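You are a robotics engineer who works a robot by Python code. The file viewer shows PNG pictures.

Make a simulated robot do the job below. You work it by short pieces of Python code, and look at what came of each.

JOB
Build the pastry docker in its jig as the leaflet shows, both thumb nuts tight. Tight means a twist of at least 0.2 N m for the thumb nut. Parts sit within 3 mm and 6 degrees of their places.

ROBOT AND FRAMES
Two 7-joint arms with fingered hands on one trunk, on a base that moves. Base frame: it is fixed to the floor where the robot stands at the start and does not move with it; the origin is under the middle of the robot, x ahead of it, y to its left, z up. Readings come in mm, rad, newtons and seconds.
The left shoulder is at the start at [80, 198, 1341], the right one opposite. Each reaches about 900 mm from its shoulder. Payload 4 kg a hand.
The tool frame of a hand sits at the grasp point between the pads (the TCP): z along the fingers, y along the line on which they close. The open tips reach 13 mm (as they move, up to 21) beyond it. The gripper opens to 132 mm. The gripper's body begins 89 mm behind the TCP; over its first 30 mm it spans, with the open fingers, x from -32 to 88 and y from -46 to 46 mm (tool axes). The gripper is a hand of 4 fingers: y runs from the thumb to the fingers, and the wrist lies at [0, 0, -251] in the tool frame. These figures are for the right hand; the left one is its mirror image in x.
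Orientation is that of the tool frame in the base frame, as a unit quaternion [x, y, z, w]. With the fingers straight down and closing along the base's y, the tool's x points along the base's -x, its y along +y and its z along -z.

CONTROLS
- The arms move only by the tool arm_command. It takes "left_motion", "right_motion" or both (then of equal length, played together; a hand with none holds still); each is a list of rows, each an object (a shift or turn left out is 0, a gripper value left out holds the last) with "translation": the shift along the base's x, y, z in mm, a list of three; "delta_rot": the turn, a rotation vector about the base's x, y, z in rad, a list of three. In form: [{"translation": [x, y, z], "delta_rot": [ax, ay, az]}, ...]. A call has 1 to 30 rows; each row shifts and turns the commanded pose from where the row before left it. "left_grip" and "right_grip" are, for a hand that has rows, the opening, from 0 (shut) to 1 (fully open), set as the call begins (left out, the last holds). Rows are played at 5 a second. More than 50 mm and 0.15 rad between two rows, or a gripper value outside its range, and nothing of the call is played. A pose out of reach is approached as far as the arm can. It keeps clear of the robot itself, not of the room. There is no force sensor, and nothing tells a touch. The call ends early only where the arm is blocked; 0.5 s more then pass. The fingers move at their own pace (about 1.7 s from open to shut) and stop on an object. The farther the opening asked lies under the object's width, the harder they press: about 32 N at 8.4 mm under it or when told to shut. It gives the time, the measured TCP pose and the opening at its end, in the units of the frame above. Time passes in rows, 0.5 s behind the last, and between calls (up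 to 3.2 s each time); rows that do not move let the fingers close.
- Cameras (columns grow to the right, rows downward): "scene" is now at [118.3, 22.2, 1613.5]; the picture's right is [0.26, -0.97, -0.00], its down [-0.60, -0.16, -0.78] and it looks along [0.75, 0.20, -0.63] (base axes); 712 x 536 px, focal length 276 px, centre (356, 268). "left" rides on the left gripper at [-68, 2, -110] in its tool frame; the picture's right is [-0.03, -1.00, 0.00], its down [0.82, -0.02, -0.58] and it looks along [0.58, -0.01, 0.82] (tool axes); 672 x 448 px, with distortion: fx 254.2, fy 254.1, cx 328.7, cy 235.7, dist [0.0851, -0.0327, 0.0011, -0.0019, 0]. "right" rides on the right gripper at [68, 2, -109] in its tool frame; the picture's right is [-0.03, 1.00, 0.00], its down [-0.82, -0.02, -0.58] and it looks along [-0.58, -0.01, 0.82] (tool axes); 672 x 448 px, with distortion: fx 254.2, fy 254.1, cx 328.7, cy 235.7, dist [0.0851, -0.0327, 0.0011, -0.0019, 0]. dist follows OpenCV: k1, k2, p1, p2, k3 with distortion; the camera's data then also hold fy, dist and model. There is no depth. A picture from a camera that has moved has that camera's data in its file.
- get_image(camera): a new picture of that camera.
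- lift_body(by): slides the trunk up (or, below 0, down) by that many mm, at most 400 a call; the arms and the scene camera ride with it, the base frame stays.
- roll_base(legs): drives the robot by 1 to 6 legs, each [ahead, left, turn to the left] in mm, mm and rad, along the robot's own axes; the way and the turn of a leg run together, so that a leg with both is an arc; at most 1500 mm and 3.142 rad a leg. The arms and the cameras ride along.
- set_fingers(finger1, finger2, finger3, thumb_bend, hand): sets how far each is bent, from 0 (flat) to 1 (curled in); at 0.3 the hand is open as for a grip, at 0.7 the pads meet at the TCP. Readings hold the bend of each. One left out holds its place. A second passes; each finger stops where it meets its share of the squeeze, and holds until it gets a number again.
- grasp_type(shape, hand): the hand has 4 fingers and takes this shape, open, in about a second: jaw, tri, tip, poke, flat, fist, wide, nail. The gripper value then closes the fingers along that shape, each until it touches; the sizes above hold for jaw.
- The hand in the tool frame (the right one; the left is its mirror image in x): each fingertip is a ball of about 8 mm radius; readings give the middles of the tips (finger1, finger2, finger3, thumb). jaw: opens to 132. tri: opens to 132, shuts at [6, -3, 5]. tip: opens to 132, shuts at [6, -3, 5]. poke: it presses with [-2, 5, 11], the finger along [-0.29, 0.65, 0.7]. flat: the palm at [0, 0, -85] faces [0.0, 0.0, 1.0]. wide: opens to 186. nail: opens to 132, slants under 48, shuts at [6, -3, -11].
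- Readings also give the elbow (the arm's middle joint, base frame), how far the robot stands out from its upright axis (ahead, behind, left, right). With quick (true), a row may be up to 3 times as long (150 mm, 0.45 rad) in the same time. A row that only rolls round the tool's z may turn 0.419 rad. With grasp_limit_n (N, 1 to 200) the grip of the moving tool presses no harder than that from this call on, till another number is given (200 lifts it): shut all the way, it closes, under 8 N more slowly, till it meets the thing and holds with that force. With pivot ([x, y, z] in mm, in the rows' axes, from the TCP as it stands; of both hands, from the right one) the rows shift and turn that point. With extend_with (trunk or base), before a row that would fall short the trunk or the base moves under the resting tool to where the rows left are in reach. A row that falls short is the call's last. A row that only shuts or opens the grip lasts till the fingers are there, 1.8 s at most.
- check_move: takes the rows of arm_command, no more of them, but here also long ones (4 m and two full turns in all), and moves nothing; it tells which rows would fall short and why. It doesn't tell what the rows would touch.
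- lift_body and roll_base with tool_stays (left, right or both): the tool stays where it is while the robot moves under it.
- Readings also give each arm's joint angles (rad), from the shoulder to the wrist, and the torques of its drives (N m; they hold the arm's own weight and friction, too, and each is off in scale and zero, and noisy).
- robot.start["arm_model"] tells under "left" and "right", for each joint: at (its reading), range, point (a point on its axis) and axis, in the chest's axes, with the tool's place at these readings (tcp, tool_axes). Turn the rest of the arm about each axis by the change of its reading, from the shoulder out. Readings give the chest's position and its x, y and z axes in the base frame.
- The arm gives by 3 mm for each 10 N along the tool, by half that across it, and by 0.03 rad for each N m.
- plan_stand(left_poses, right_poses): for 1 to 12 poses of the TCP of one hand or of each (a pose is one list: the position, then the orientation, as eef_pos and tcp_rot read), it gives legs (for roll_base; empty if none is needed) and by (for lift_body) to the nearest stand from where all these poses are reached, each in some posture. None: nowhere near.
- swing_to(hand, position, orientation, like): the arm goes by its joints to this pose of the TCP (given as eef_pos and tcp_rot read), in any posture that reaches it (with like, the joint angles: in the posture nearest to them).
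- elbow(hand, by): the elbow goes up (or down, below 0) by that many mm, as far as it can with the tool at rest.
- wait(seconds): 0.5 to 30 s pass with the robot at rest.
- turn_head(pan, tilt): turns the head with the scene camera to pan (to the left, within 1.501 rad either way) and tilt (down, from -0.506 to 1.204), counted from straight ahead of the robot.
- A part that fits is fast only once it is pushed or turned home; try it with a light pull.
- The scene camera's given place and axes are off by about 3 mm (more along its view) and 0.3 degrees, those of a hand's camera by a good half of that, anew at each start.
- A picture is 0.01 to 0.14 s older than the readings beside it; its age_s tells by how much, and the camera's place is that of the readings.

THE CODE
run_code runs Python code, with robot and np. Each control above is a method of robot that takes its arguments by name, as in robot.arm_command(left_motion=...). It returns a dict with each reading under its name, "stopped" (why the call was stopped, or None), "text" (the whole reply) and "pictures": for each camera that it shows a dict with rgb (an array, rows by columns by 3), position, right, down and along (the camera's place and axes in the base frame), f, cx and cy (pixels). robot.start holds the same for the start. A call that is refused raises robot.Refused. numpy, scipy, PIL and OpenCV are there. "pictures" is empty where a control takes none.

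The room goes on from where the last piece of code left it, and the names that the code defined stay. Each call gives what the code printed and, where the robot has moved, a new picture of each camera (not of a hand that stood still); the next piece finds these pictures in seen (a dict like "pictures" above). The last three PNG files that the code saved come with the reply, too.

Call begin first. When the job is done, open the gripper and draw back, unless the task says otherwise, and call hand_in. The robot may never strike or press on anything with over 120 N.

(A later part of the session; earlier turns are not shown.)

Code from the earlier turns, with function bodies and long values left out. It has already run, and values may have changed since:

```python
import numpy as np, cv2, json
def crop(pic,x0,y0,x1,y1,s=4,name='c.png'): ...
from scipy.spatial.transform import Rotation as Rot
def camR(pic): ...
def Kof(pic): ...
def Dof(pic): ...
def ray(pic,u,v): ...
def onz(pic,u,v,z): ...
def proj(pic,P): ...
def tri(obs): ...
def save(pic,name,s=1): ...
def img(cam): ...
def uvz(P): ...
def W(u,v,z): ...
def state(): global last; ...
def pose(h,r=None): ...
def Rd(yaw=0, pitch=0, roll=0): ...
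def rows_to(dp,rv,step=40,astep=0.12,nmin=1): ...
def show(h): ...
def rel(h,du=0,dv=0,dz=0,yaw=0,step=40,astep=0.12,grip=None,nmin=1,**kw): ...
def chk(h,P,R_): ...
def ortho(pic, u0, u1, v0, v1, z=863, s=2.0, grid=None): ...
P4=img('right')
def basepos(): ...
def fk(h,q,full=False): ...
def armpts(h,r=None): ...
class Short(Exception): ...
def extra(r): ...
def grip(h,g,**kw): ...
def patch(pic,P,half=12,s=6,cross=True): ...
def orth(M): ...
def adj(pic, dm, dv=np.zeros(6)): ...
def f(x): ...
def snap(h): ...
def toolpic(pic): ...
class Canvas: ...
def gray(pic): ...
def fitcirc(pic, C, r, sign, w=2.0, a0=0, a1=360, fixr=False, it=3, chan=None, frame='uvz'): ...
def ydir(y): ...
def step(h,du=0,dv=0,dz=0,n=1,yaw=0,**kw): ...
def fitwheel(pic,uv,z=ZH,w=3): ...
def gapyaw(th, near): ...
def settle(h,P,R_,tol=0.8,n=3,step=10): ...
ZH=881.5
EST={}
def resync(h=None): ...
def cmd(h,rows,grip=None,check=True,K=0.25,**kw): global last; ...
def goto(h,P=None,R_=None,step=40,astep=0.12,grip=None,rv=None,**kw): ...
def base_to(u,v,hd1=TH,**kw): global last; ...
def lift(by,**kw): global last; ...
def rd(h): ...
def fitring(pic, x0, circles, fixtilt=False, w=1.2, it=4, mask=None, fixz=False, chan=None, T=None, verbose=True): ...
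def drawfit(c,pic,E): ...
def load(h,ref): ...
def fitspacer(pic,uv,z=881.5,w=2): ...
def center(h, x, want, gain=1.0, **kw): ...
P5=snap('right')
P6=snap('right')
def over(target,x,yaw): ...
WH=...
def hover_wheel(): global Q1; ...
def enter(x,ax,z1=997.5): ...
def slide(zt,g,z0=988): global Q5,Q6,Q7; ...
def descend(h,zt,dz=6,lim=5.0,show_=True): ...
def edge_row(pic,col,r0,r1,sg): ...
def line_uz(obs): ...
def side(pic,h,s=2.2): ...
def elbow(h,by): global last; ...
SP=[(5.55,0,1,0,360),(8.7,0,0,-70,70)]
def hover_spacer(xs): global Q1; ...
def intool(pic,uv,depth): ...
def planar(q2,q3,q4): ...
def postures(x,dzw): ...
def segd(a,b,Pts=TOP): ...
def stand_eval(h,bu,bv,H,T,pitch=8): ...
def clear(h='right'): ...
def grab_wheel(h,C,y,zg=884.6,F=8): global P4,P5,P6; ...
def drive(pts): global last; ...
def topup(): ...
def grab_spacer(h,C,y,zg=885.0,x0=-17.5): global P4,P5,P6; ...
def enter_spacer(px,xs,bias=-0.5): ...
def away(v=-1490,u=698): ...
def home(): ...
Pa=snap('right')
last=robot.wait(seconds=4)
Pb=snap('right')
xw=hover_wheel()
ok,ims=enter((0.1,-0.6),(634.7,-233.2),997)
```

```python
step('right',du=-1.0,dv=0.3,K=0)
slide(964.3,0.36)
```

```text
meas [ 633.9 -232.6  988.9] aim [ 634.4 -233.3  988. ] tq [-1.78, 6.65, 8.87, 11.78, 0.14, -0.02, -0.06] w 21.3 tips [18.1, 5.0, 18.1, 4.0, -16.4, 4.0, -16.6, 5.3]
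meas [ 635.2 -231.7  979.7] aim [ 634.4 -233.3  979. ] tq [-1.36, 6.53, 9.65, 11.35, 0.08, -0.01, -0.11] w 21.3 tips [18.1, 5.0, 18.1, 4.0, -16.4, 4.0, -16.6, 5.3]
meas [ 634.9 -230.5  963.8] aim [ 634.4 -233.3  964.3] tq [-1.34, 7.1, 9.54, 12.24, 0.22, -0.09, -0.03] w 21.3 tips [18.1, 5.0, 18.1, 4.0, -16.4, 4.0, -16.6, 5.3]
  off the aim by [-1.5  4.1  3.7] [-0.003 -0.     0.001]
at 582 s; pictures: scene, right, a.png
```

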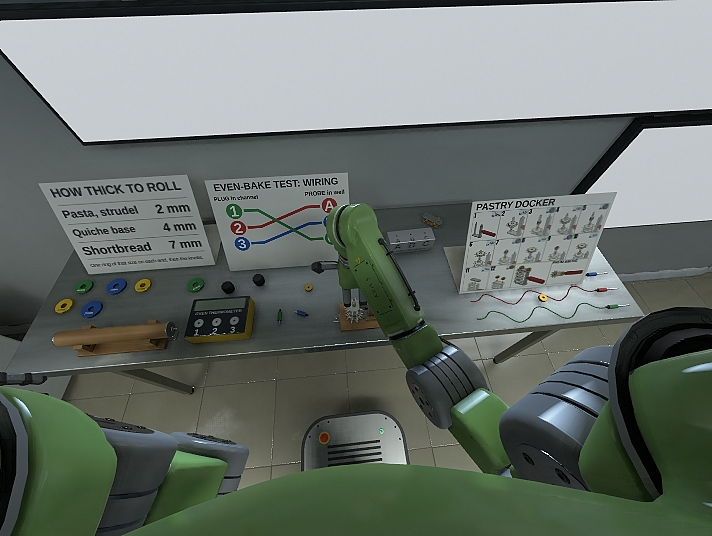

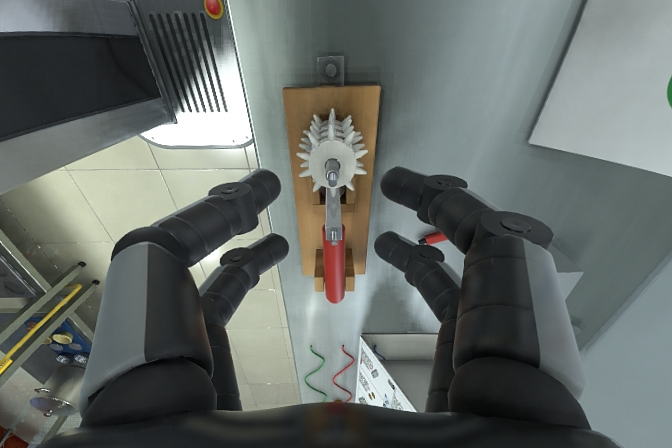

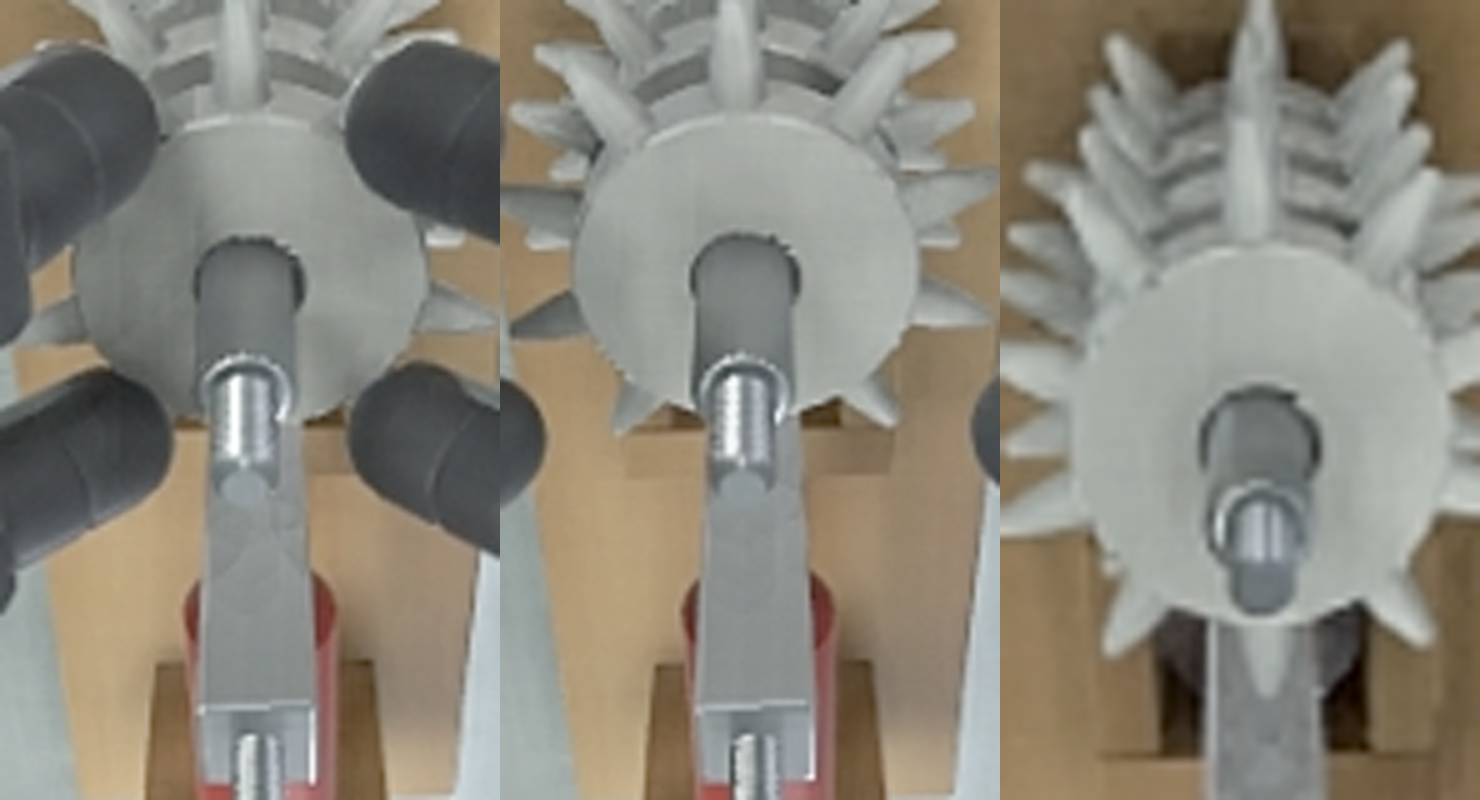

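```python
def away(v=-1490,u=698):
    goto('right',(650,-330,1050),Rd(-45))
    goto('right',(650,-440,1050),Rd(0))
    drive([(170,-1620,0)]);drive([(170,-1620,90)]);drive([(670,-1620,90)]);topup();drive([(u,-1490,90)])
    if v!=-1490: drive([(u,v,90)])
    show('right')
grip('right',0.21)
away(-1412,715)
goto('right',(970,-880,985),Rd(60),step=20);clear();elbow('right',60)
goto('right',(985,-820,940),Rd(45),step=15);show('right');clear()
P=snap('right');C=fitspacer(P,(1023.5,-785))
save(ortho(P,940,1120,-900,-700,ZH,5,grid=20),'a.png')
```

```text
base 161 -1588 H -0.2 t 596
base 175 -1619 H 88.3 t 601
base 669 -1624 H 90.2 t 605
base 715 -1480 H 90.5 t 608
base 716 -1411 H 90.3 t 610
right uvz [ 953.7 -957.1 1050.1] yaw 90.0 zax [ 0.004 -0.003 -1.   ] grip 26.2 q [0.124, -0.525, 1.538, 0.916, 2.152, 2.503, 0.464] chest [  712. -1411.  1433.]
pitch 14.5 leaflet gap 95 panel gap 39 wrist [ 971. -882. 1240.] elbow [  929. -1184.  1199.]
right uvz [ 985.6 -818.7  939.3] yaw 45.1 zax [ 0.    -0.004 -1.   ] grip 26.2 q [0.155, 0.253, 0.984, 0.279, 2.564, 1.834, 1.625] chest [  712. -1408.  1428.]
pitch -3.1 leaflet gap 96 panel gap 30 wrist [ 986. -819. 1191.] elbow [  940. -1119.  1244.]
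spacer hole [1022.38 -783.54  881.5 ] 5.49 0.05 outer [1022.43 -783.67  881.5 ] 8.95 0.08
at 615 s; pictures: scene, right, left, a.png
```

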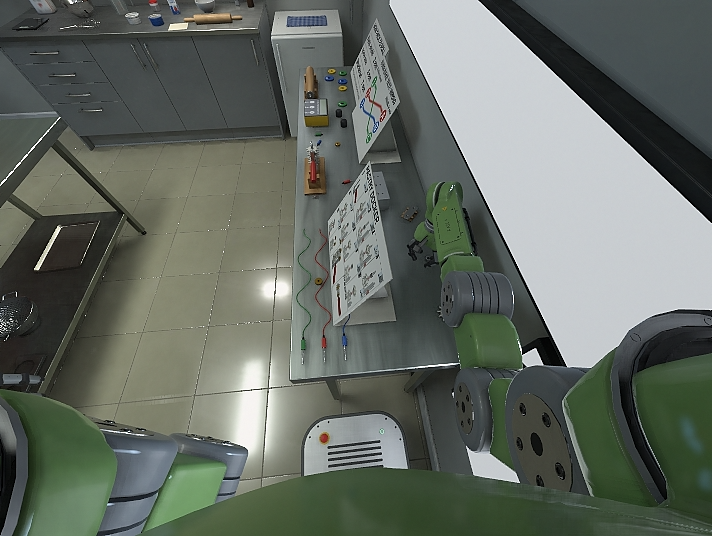

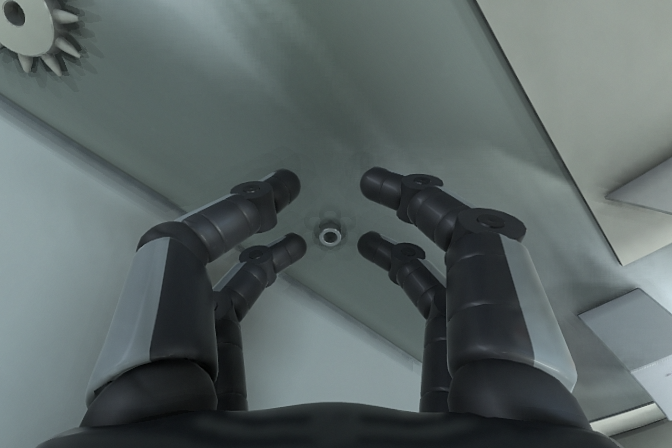

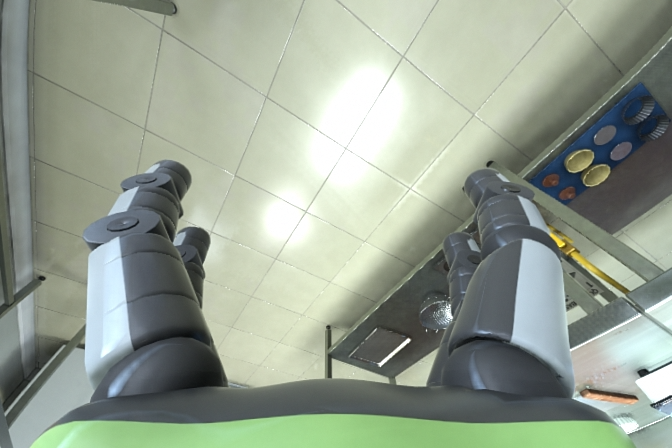

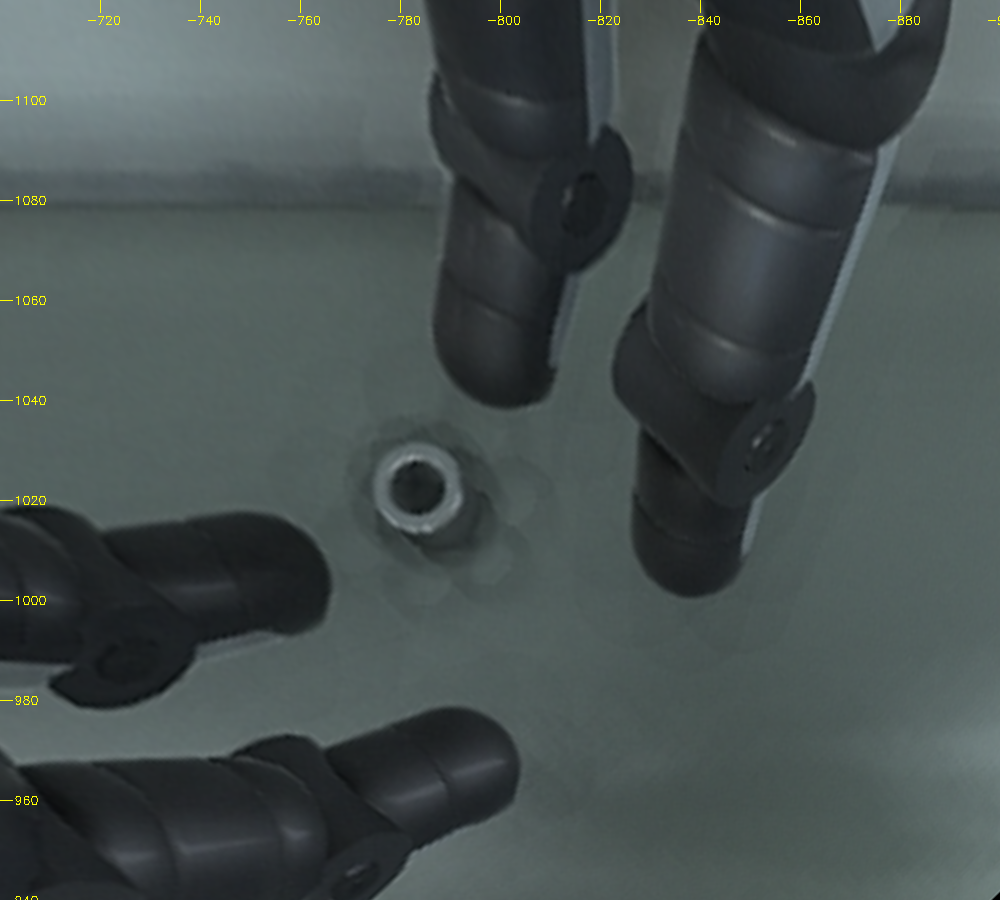

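```python
goto('right',(990,-815,908),Rd(45),step=12);clear()
T0=C-17.5*ydir(45)
goto('right',(T0[0],T0[1],904),Rd(45),step=10);clear()
P=snap('right');C=fitspacer(P,C)
xs=grab_spacer('right',C,45)
```

```text
pitch -6.3 leaflet gap 92 panel gap 42 wrist [ 991. -817. 1161.] elbow [  943. -1114.  1230.]
pitch -8.9 leaflet gap 106 panel gap 31 wrist [1011. -797. 1157.] elbow [  955. -1088.  1241.]
spacer hole [1023.17 -784.45  881.5 ] 5.47 0.05 outer [1023.24 -784.46  881.5 ] 8.92 0.05
meas [1011.  -794.3  889.9] aim [1010.9 -796.2  890. ] tq [-1.53, 13.69, 10.5, 11.04, -0.27, 0.05, -0.13] w 26.2 tips [21.4, 6.1, 22.6, 5.5, -22.1, 5.1, -21.5, 5.5]
pitch -11.2 leaflet gap 104 panel gap 44 wrist [1011. -796. 1141.] elbow [  956. -1083.  1237.]
in hand [-15.66   0.08   8.44  -0.     0.  ] med px 0.17
meas [1009.2 -797.3  887.9] aim [1009.9 -797.5  887.7] tq [-1.45, 13.53, 9.83, 11.0, -0.25, -0.1, -0.06] w 26.2 tips [21.4, 6.1, 22.6, 5.5, -22.1, 5.1, -21.5, 5.5]
meas [1010.2 -796.8  886.3] aim [1009.9 -797.5  885.1] tq [-1.08, 13.54, 9.79, 11.08, -0.08, -0.09, -0.06] w 26.2 tips [21.4, 6.1, 22.6, 5.5, -22.1, 5.1, -21.5, 5.5]
in hand [-16.46   0.62   3.5   -0.     0.  ] med px 0.23
in hand [-18.22  -0.42   3.5   -0.     0.  ] med px 0.25
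meas [1009.3 -798.2  887.2] aim [1008.6 -797.9  885.6] tq [-1.28, 13.37, 9.39, 10.37, -0.17, -0.02, -0.2] w 3.9 tips [5.2, 4.3, 13.8, 6.0, -15.6, 6.4, -6.6, 4.2]
meas [1008.7 -796.3  905.1] aim [1008.6 -797.5  905.5] tq [-1.07, 14.27, 9.85, 10.34, -0.12, -0.15, -0.08] w 3.1 tips [5.2, 4.3, 7.3, 3.9, -12.5, 4.3, -6.6, 4.2]
in hand [-18.18  -1.92   3.5   -0.     0.  ] med px 0.06
at 625 s; pictures: scene, right, a.png
```

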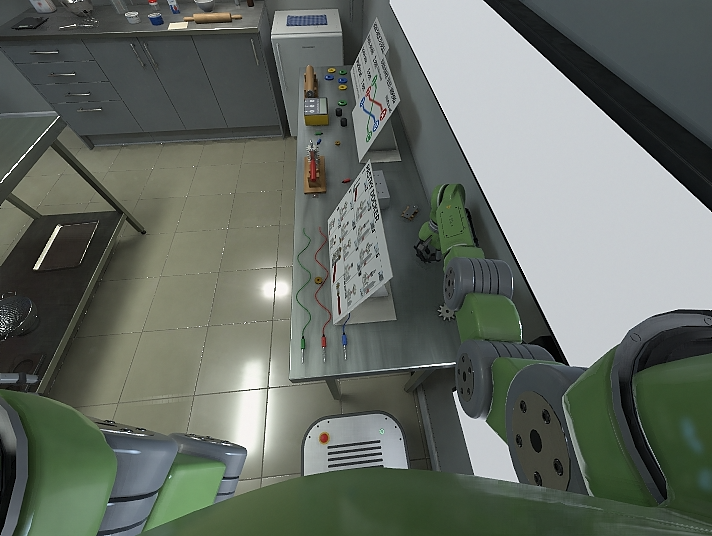

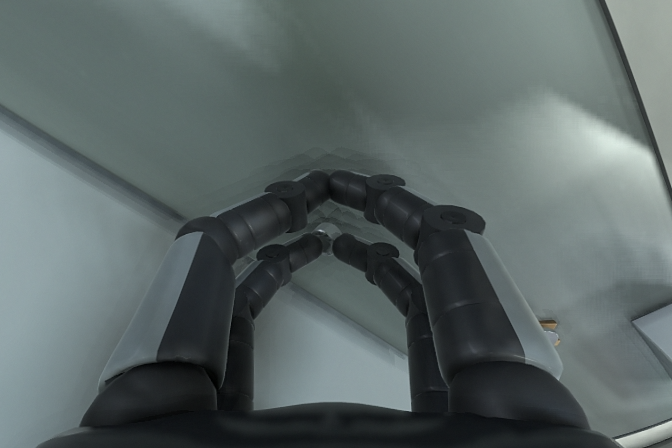

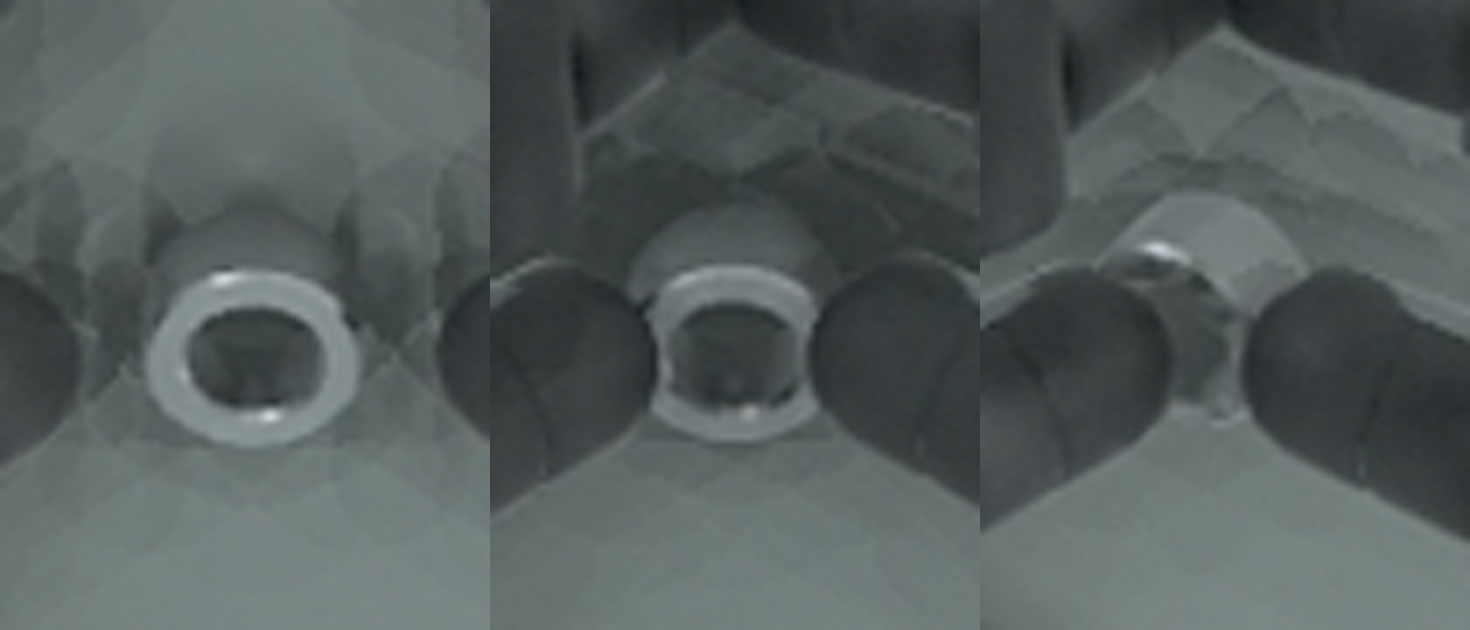

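```python
P=snap('right');T=toolpic(P);print(last['right_fingertips'])
def cyl(c,T,ctr,tilt,col):
    Rm=Rot.from_rotvec([tilt,0,0],degrees=True);ax=Rm.apply([0,0,1.])
    c.circ(ctr-5*ax,8.7,col,T,ax=ax);c.circ(ctr+5*ax,8.7,(0,0,255),T,ax=ax)
ims=[]
for tl,ct in ((-30,(-18.5,-3,10.5)),(-45,(-18.5,-3,10.5))):
    c=Canvas(P,300,210,355,270,12,2.0);cyl(c,T,np.array(ct),tl,(255,0,0));ims.append(c.im)
save(np.hstack(ims),'a.png')
```

```text
[[18.1, 5.2, 4.3], [-17.8, 7.3, 3.9], [-18.9, -12.5, 4.3], [19.3, -6.6, 4.2]]
at 625 s; pictures: a.png
```

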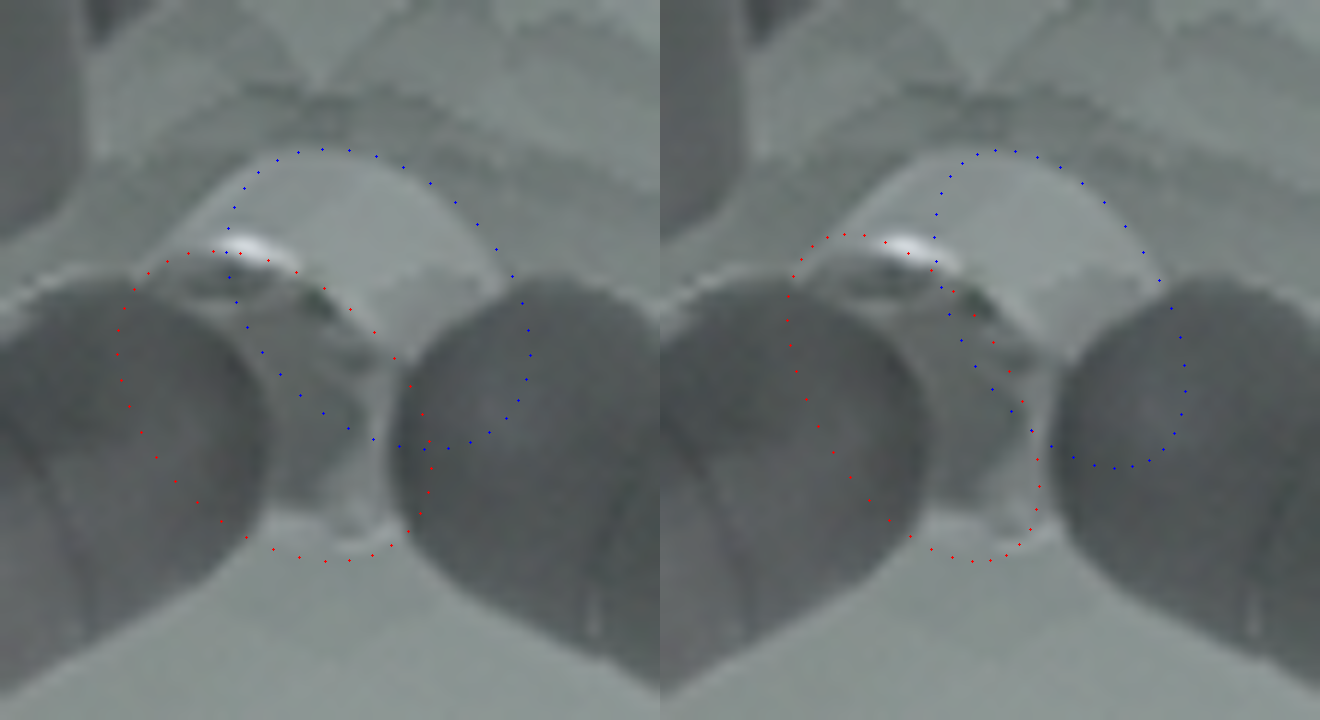

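```python
goto('right',(1005,-800,897),Rd(45),step=4)
goto('right',(965,-870,897),Rd(45),step=8);rd('right');Pa=snap('right')
descend('right',890.5,2.2,lim=4);Pb=snap('right')
grip('right',0.1,K=0);Pc=snap('right');grip('right',0.21,K=0);Pd=snap('right')
save(np.hstack([Canvas(q,295,195,365,285,5,1.8).im for q in (Pa,Pb,Pc,Pd)]),'a.png')
```

```text
meas [ 965.1 -869.5  897.7] aim [ 965.  -869.9  897.2] tq [-0.63, 10.54, 9.39, 10.85, -0.09, -0.1, -0.16] w 3.1 tips [5.2, 4.3, 7.3, 3.9, -12.5, 4.3, -6.6, 4.2]
meas [ 962.9 -871.7  893.3] aim [ 965.  -869.9  895. ] tq [-1.03, 10.02, 9.67, 11.17, -0.1, -0.09, 0.03] w 3.1 tips [5.2, 4.3, 7.3, 3.9, -12.5, 4.3, -6.6, 4.2]
meas [ 964.9 -870.1  893.6] aim [ 965.  -869.9  892.8] tq [-1.66, 9.73, 9.21, 10.73, -0.1, -0.08, -0.1] w 3.1 tips [5.2, 4.3, 7.3, 3.9, -12.5, 4.3, -6.6, 4.2]
meas [ 962.9 -869.6  891. ] aim [ 965.  -869.9  890.6] tq [-1.48, 9.92, 10.47, 11.09, -0.12, -0.05, -0.16] w 3.1 tips [5.2, 4.3, 7.3, 3.9, -12.5, 4.3, -6.6, 4.2]
at 632 s; pictures: scene, right, a.png
```

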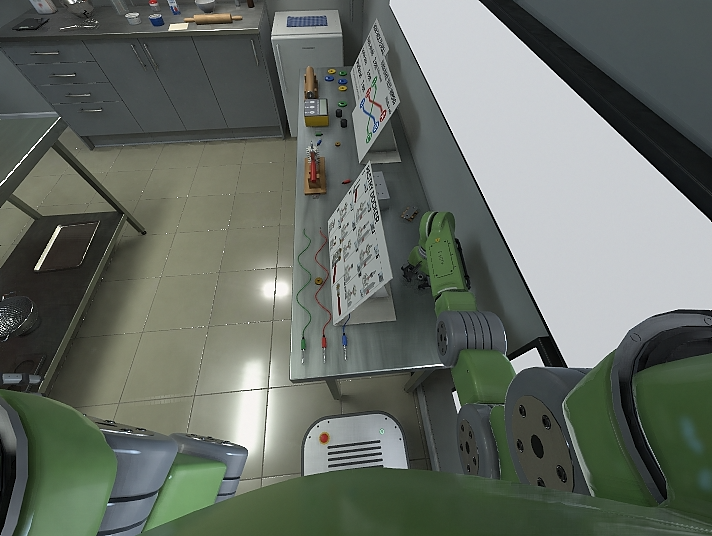

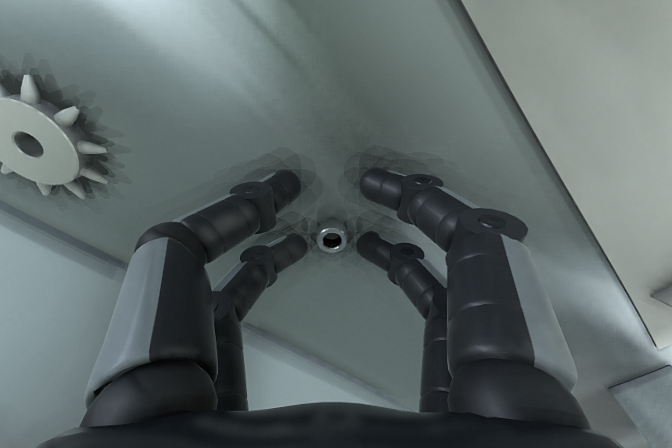

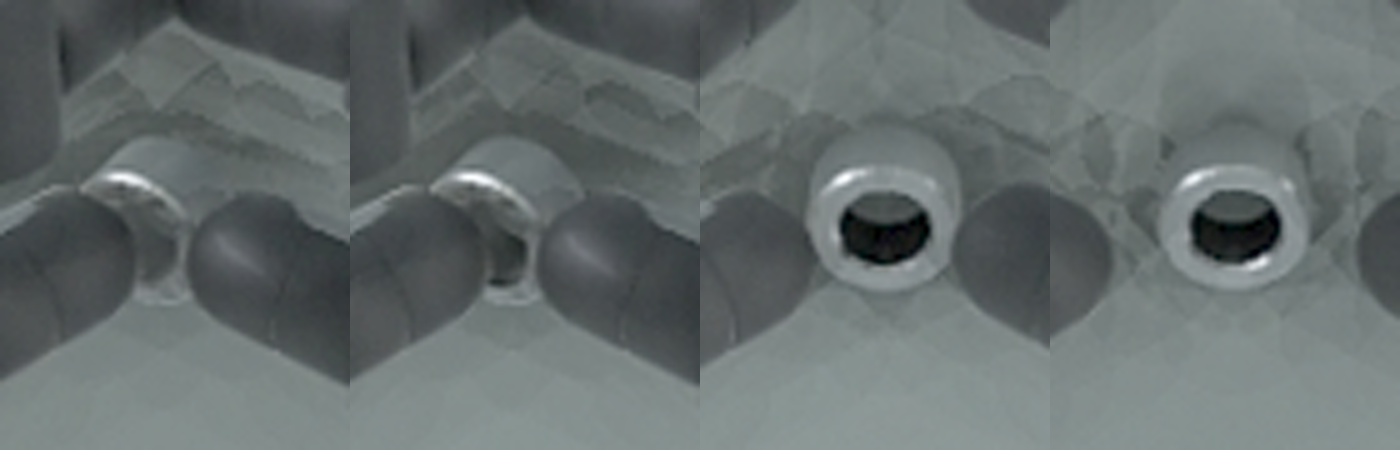

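```python
def tq(h): return np.array(last[h+'_joint torques'],float)[1:4].sum()
def touch_down(h,zmin,dz=0.8,lim=2.6,back=0.9):
    ref=[tq(h)]
    while EST[h][0][2]>zmin:
        step(h,dz=-dz,K=0);l=np.mean(ref[-4:])-tq(h)
        if l>lim:
            print('touch at aim %.1f meas %.1f load %.1f'%(EST[h][0][2],pose(h)[0][2],l));step(h,dz=back,K=0);return True
        ref.append(tq(h))
    print('no touch');return False
def pinch_spacer(h,x0=-17.5):
    global P4,P5,P6
    P=snap(h);zz=(EST[h][0][2]+pose(h)[0][2])/2
    x,E=fitring(P,(-18,0,zz-ZH,0,0),SP,fixtilt=True,fixz=True,w=2.5);x,E=fitring(P,x,SP,fixtilt=True,fixz=True,w=1.5)
    center(h,x,(x0,0),K=0);descend(h,886.5,2.2,show_=False);touch_down(h,882)
    P4=snap(h);x,E=fitring(P4,(-18,0,3,0,0),SP,fixtilt=True,fixz=True,w=2)
    if abs(x[0]-x0)>0.9:
        step(h,dz=1,K=0);center(h,x,(x0,0),K=0);step(h,dz=-1,K=0);P4=snap(h);x,E=fitring(P4,(-18,0,3,0,0),SP,fixtilt=True,fixz=True,w=2)
    grip(h,0.0,grasp_limit_n=8,K=0);step(h,n=3,K=0);rd(h);P5=snap(h)
    step(h,dz=12,n=4);rd(h);P6=snap(h)
    save(np.hstack([Canvas(q,295,195,365,285,7,1.5).im for q in (P4,P5,P6)]),'a.png')
    x,E=fitring(P6,(-18,0,3,0,0),SP,w=2,fixtilt=True,fixz=True);return x
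xs=pinch_spacer('right')
```

```text
in hand [-17.94  -0.13   8.79   0.     0.  ] med px 0.16
in hand [-17.94  -0.13   8.79   0.     0.  ] med px 0.16
touch at aim 881.7 meas 885.0 load 3.0
in hand [-18.12   0.49   3.     0.     0.  ] med px 0.16
meas [ 965.1 -870.1  884.5] aim [ 965.4 -869.7  882.6] tq [-1.51, 8.67, 8.71, 9.78, -0.32, 0.04, -0.07] w 3.2 tips [6.1, 4.2, 13.8, 4.8, -13.8, 5.0, -4.6, 4.2]
meas [ 965.7 -869.6  893.4] aim [ 965.5 -869.6  894.3] tq [-1.39, 10.75, 9.87, 11.01, -0.2, 0.01, -0.15] w 3.1 tips [6.1, 4.2, 13.8, 4.8, -13.8, 5.0, -4.6, 4.2]
in hand [-18.05  -0.77   3.    -0.    -0.  ] med px 0.18
at 639 s; pictures: scene, right, a.png
```

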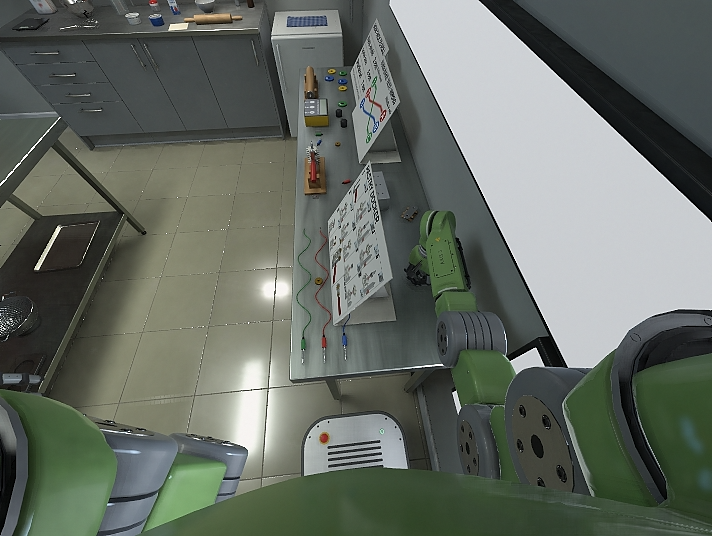

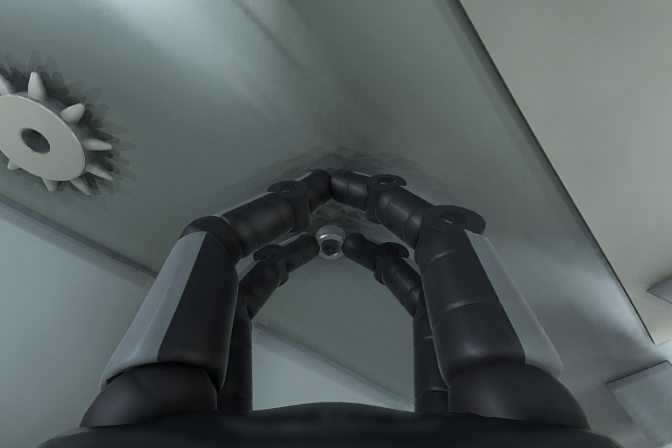

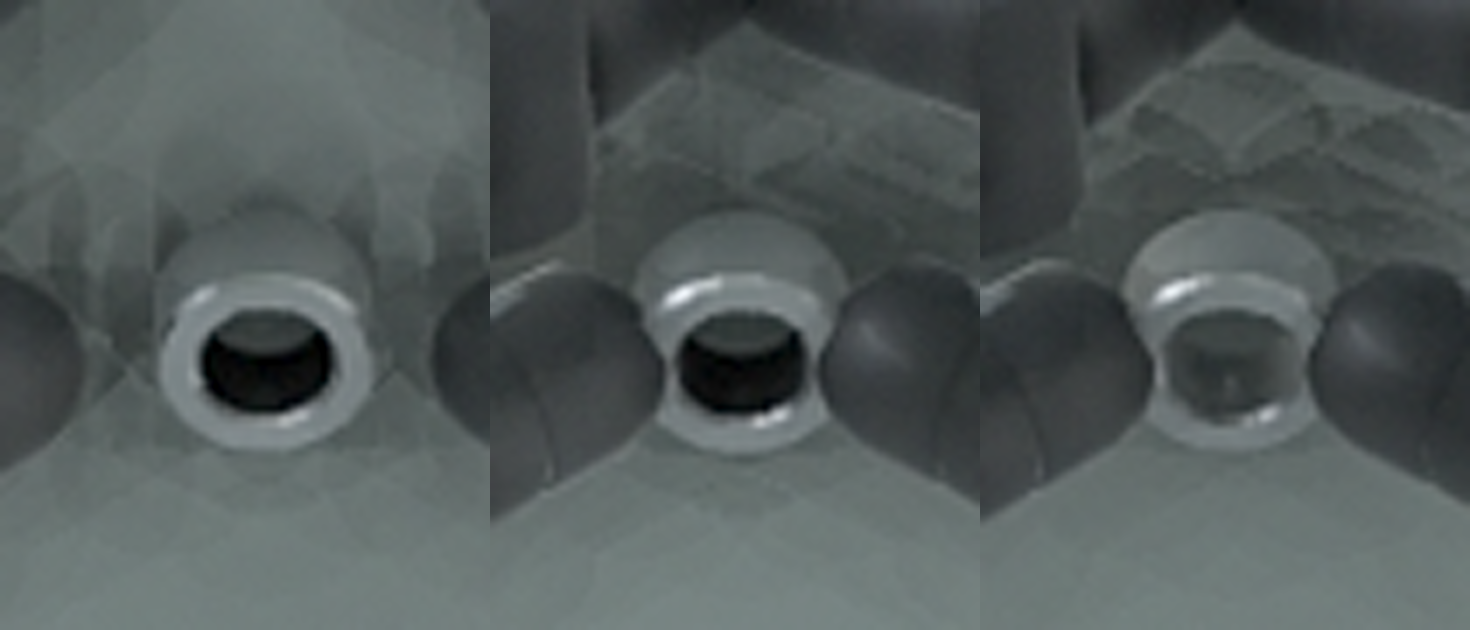

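```python
goto('right',(960,-885,960),Rd(55),step=15)
goto('right',(950,-975,1050),Rd(90),step=20);rd('right')
home();rd('right')
xs=hover_spacer(xs)
```

```text
meas [ 949.7 -974.6 1050.4] aim [ 949.9 -974.9 1050.1] tq [-1.95, 5.34, 10.13, 10.76, -0.33, -0.02, -0.15] w 3.1 tips [6.1, 4.2, 13.8, 4.8, -13.8, 5.0, -4.6, 4.2]
base 185 -1619 H 1.9 t 652
base 162 -212 H 0.8 t 661
base 205 -201 H 1.0 t 663
right uvz [ 642.1 -433.6 1050.4] yaw 0.5 zax [-0.002 -0.001 -1.   ] grip 3.2 q [0.122, -0.66, 1.669, 0.915, 2.169, 2.487, 0.483] chest [ 205. -198. 1423.]
meas [ 642.1 -433.6 1050.4] aim [ 642.1 -433.6 1050.4] tq [-1.05, 4.51, 9.52, 11.53, -0.09, -0.07, -0.05] w 3.2 tips [6.1, 4.2, 13.8, 4.8, -13.8, 5.0, -4.6, 4.2]
meas [ 634.1 -214.3 1021.9] aim [ 635.3 -214.6 1022. ] tq [-1.46, 7.23, 9.27, 11.69, -0.02, -0.11, -0.06] w 3.2 tips [6.1, 4.2, 13.8, 4.8, -13.8, 5.0, -4.6, 4.2]
in hand [-19.42  -0.51   3.    -0.    -0.  ] med px 0.17
at 669 s; pictures: scene, right, left, a.png
```

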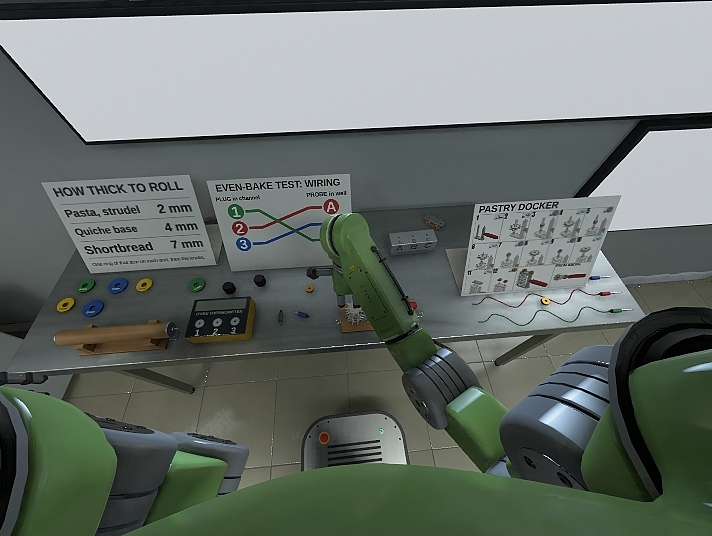

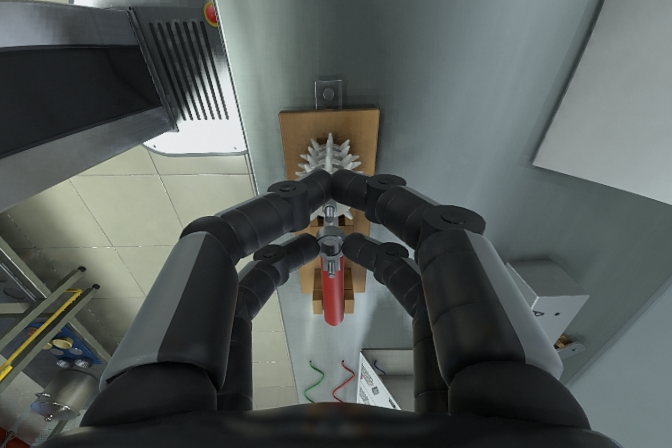

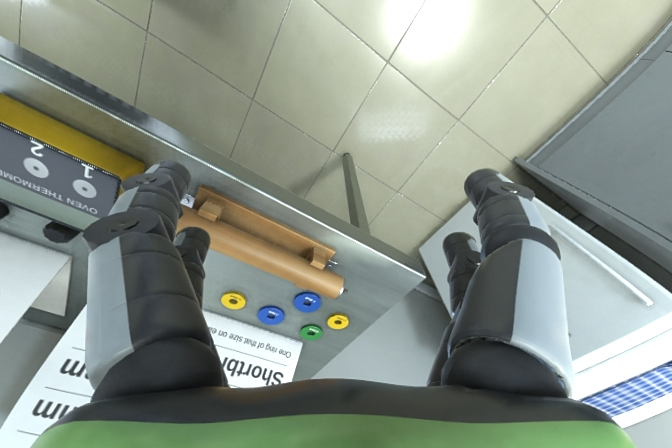

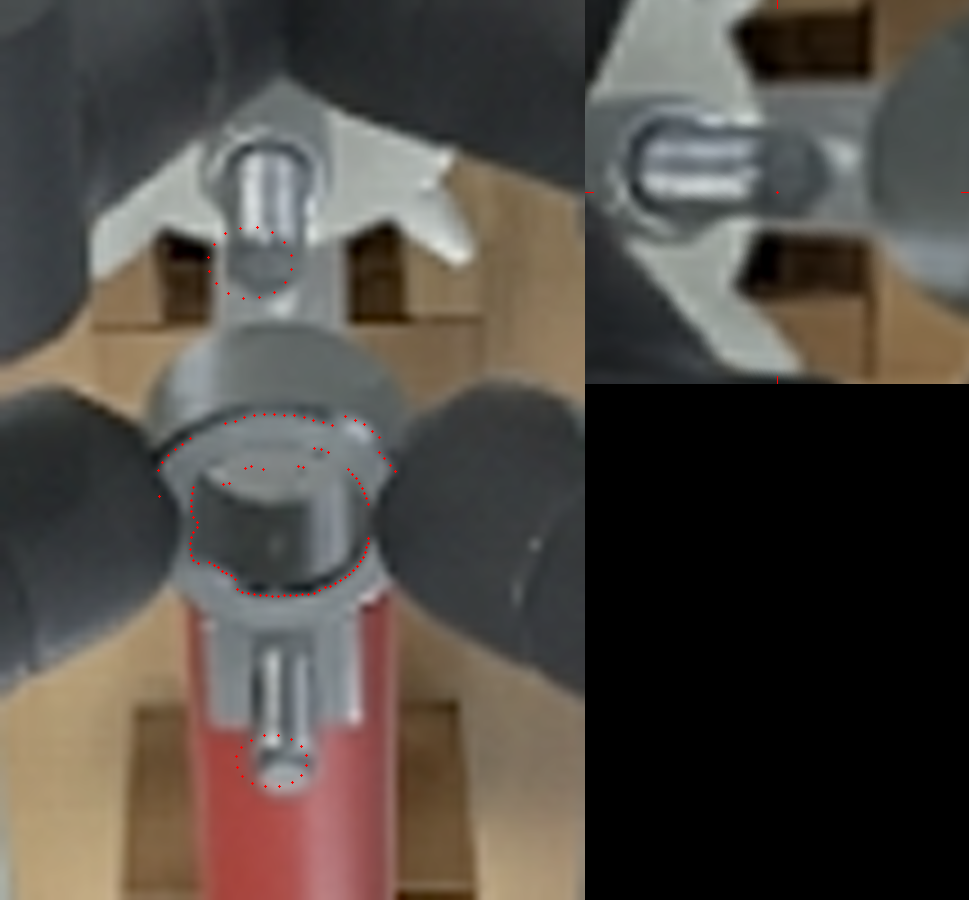

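```python
enter_spacer((266,270),np.array([-19.0,-0.6,3]))
```

```text
[-17.444  -1.434  30.438]
[-0.833  1.057  0.   ]
meas [ 635.  -214.5 1007.8] aim [ 634.4 -213.5 1008. ] tq [-1.77, 7.11, 9.02, 11.3, -0.08, -0.16, -0.08] w 3.2 tips [6.1, 4.2, 13.8, 4.8, -13.8, 5.0, -4.6, 4.2]
meas [ 633.4 -213.1  994.8] aim [ 634.4 -213.5  995. ] tq [-1.71, 7.15, 8.97, 11.45, -0.01, -0.09, 0.01] w 3.2 tips [6.1, 4.2, 13.8, 4.8, -13.8, 5.0, -4.6, 4.2]
at 673 s; pictures: scene, right, a.png
```

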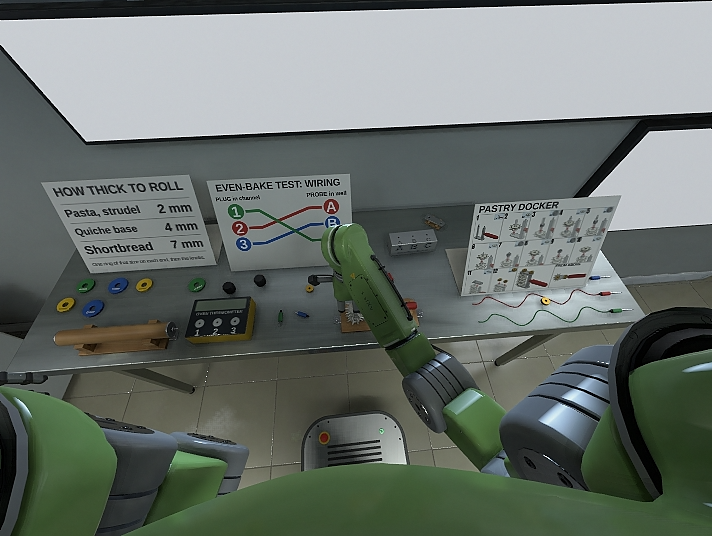

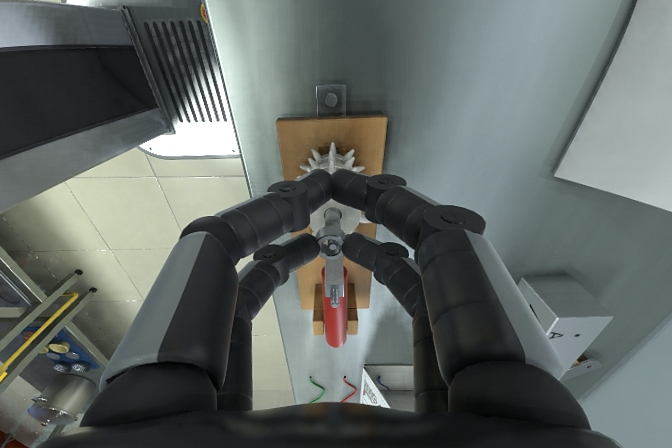

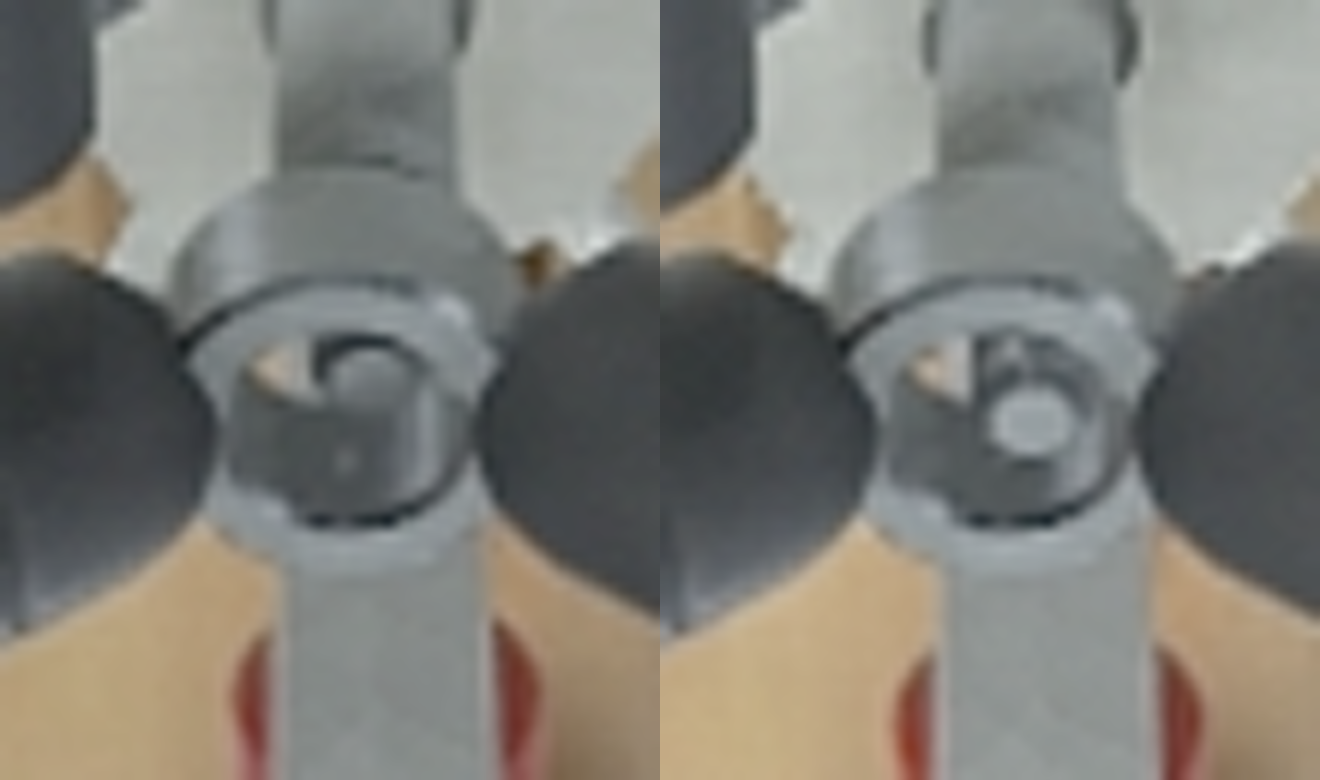

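```python
step('right',du=1.1,dv=0.2,K=0)
slide(971.8,0.25)
```

```text
meas [ 634.6 -213.   988.9] aim [ 635.5 -213.3  988.1] tq [-1.47, 8.01, 9.0, 11.69, -0.07, -0.13, 0.0] w 3.2 tips [6.1, 4.2, 13.8, 4.8, -13.8, 5.0, -4.6, 4.2]
meas [ 635.  -212.6  980.5] aim [ 635.5 -213.3  979.1] tq [-1.3, 6.78, 9.11, 11.79, 0.03, -0.22, -0.08] w 3.2 tips [6.1, 4.2, 13.8, 4.8, -13.8, 5.0, -4.6, 4.2]
meas [ 636.3 -212.3  973. ] aim [ 635.5 -213.3  971.8] tq [-1.74, 6.78, 9.01, 11.71, 0.0, -0.13, -0.05] w 3.2 tips [6.1, 4.2, 13.8, 4.8, -13.8, 5.0, -4.6, 4.2]
at 680 s; pictures: scene, right, a.png
```

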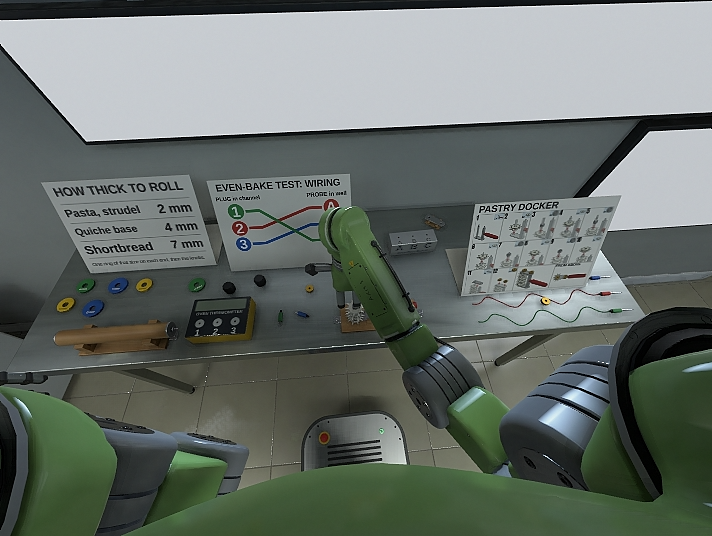

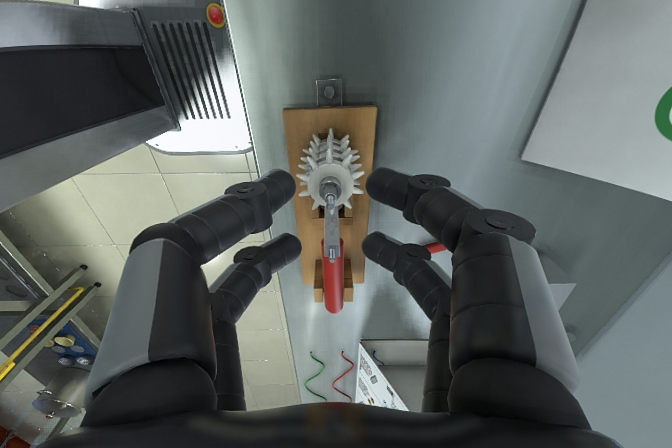

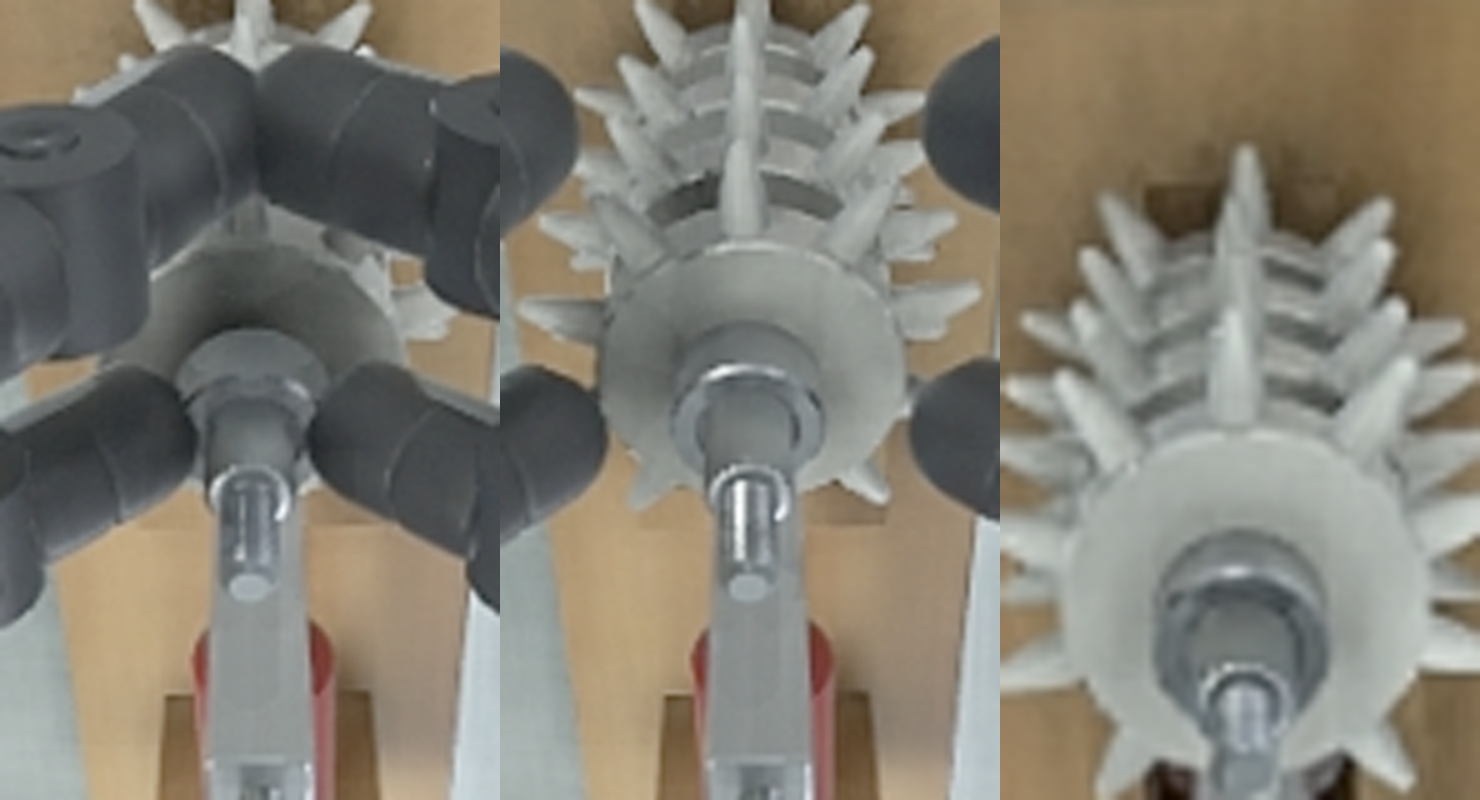

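```python
grip('right',0.42)
away()
goto('right',(965,-1010,985),Rd(45),step=20);clear()
goto('right',(980,-1008,925),Rd(20),step=15);show('right');clear()
P=snap('right');C,th=fitwheel(P,(1032.5,-989.5),ZH);y=gapyaw(th,15);print(y)
save(ortho(P,960,1120,-1080,-900,ZH,5,grid=20),'a.png')
```

```text
base 142 -1611 H -0.9 t 693
base 173 -1623 H 93.3 t 698
base 664 -1626 H 88.9 t 703
base 692 -1485 H 89.1 t 705
right uvz [  945.  -1047.3  1049.4] yaw 88.3 zax [-0.003 -0.004 -1.   ] grip 54.5 q [0.136, -0.581, 1.571, 0.949, 2.136, 2.531, 0.443] chest [  692. -1483.  1427.]
pitch 17.8 leaflet gap 92 panel gap 45 wrist [  965. -1011.  1236.] elbow [  909. -1308.  1178.]
right uvz [  980.  -1008.    924.3] yaw 19.9 zax [ 0.002  0.002 -1.   ] grip 55.0 q [0.204, -0.168, 0.822, 1.121, 2.354, 2.217, 1.789] chest [  693. -1483.  1427.]
pitch 11.7 leaflet gap 105 panel gap 42 wrist [  980. -1009.  1176.] elbow [  914. -1308.  1149.]
wheel [1031.95 -990.24  881.5 ] 18.87 0.06 hole [1031.96 -990.32  881.5 ] 5.52 0.06 spike -16.9
19.07173231651875
at 709 s; pictures: scene, right, left, a.png
```

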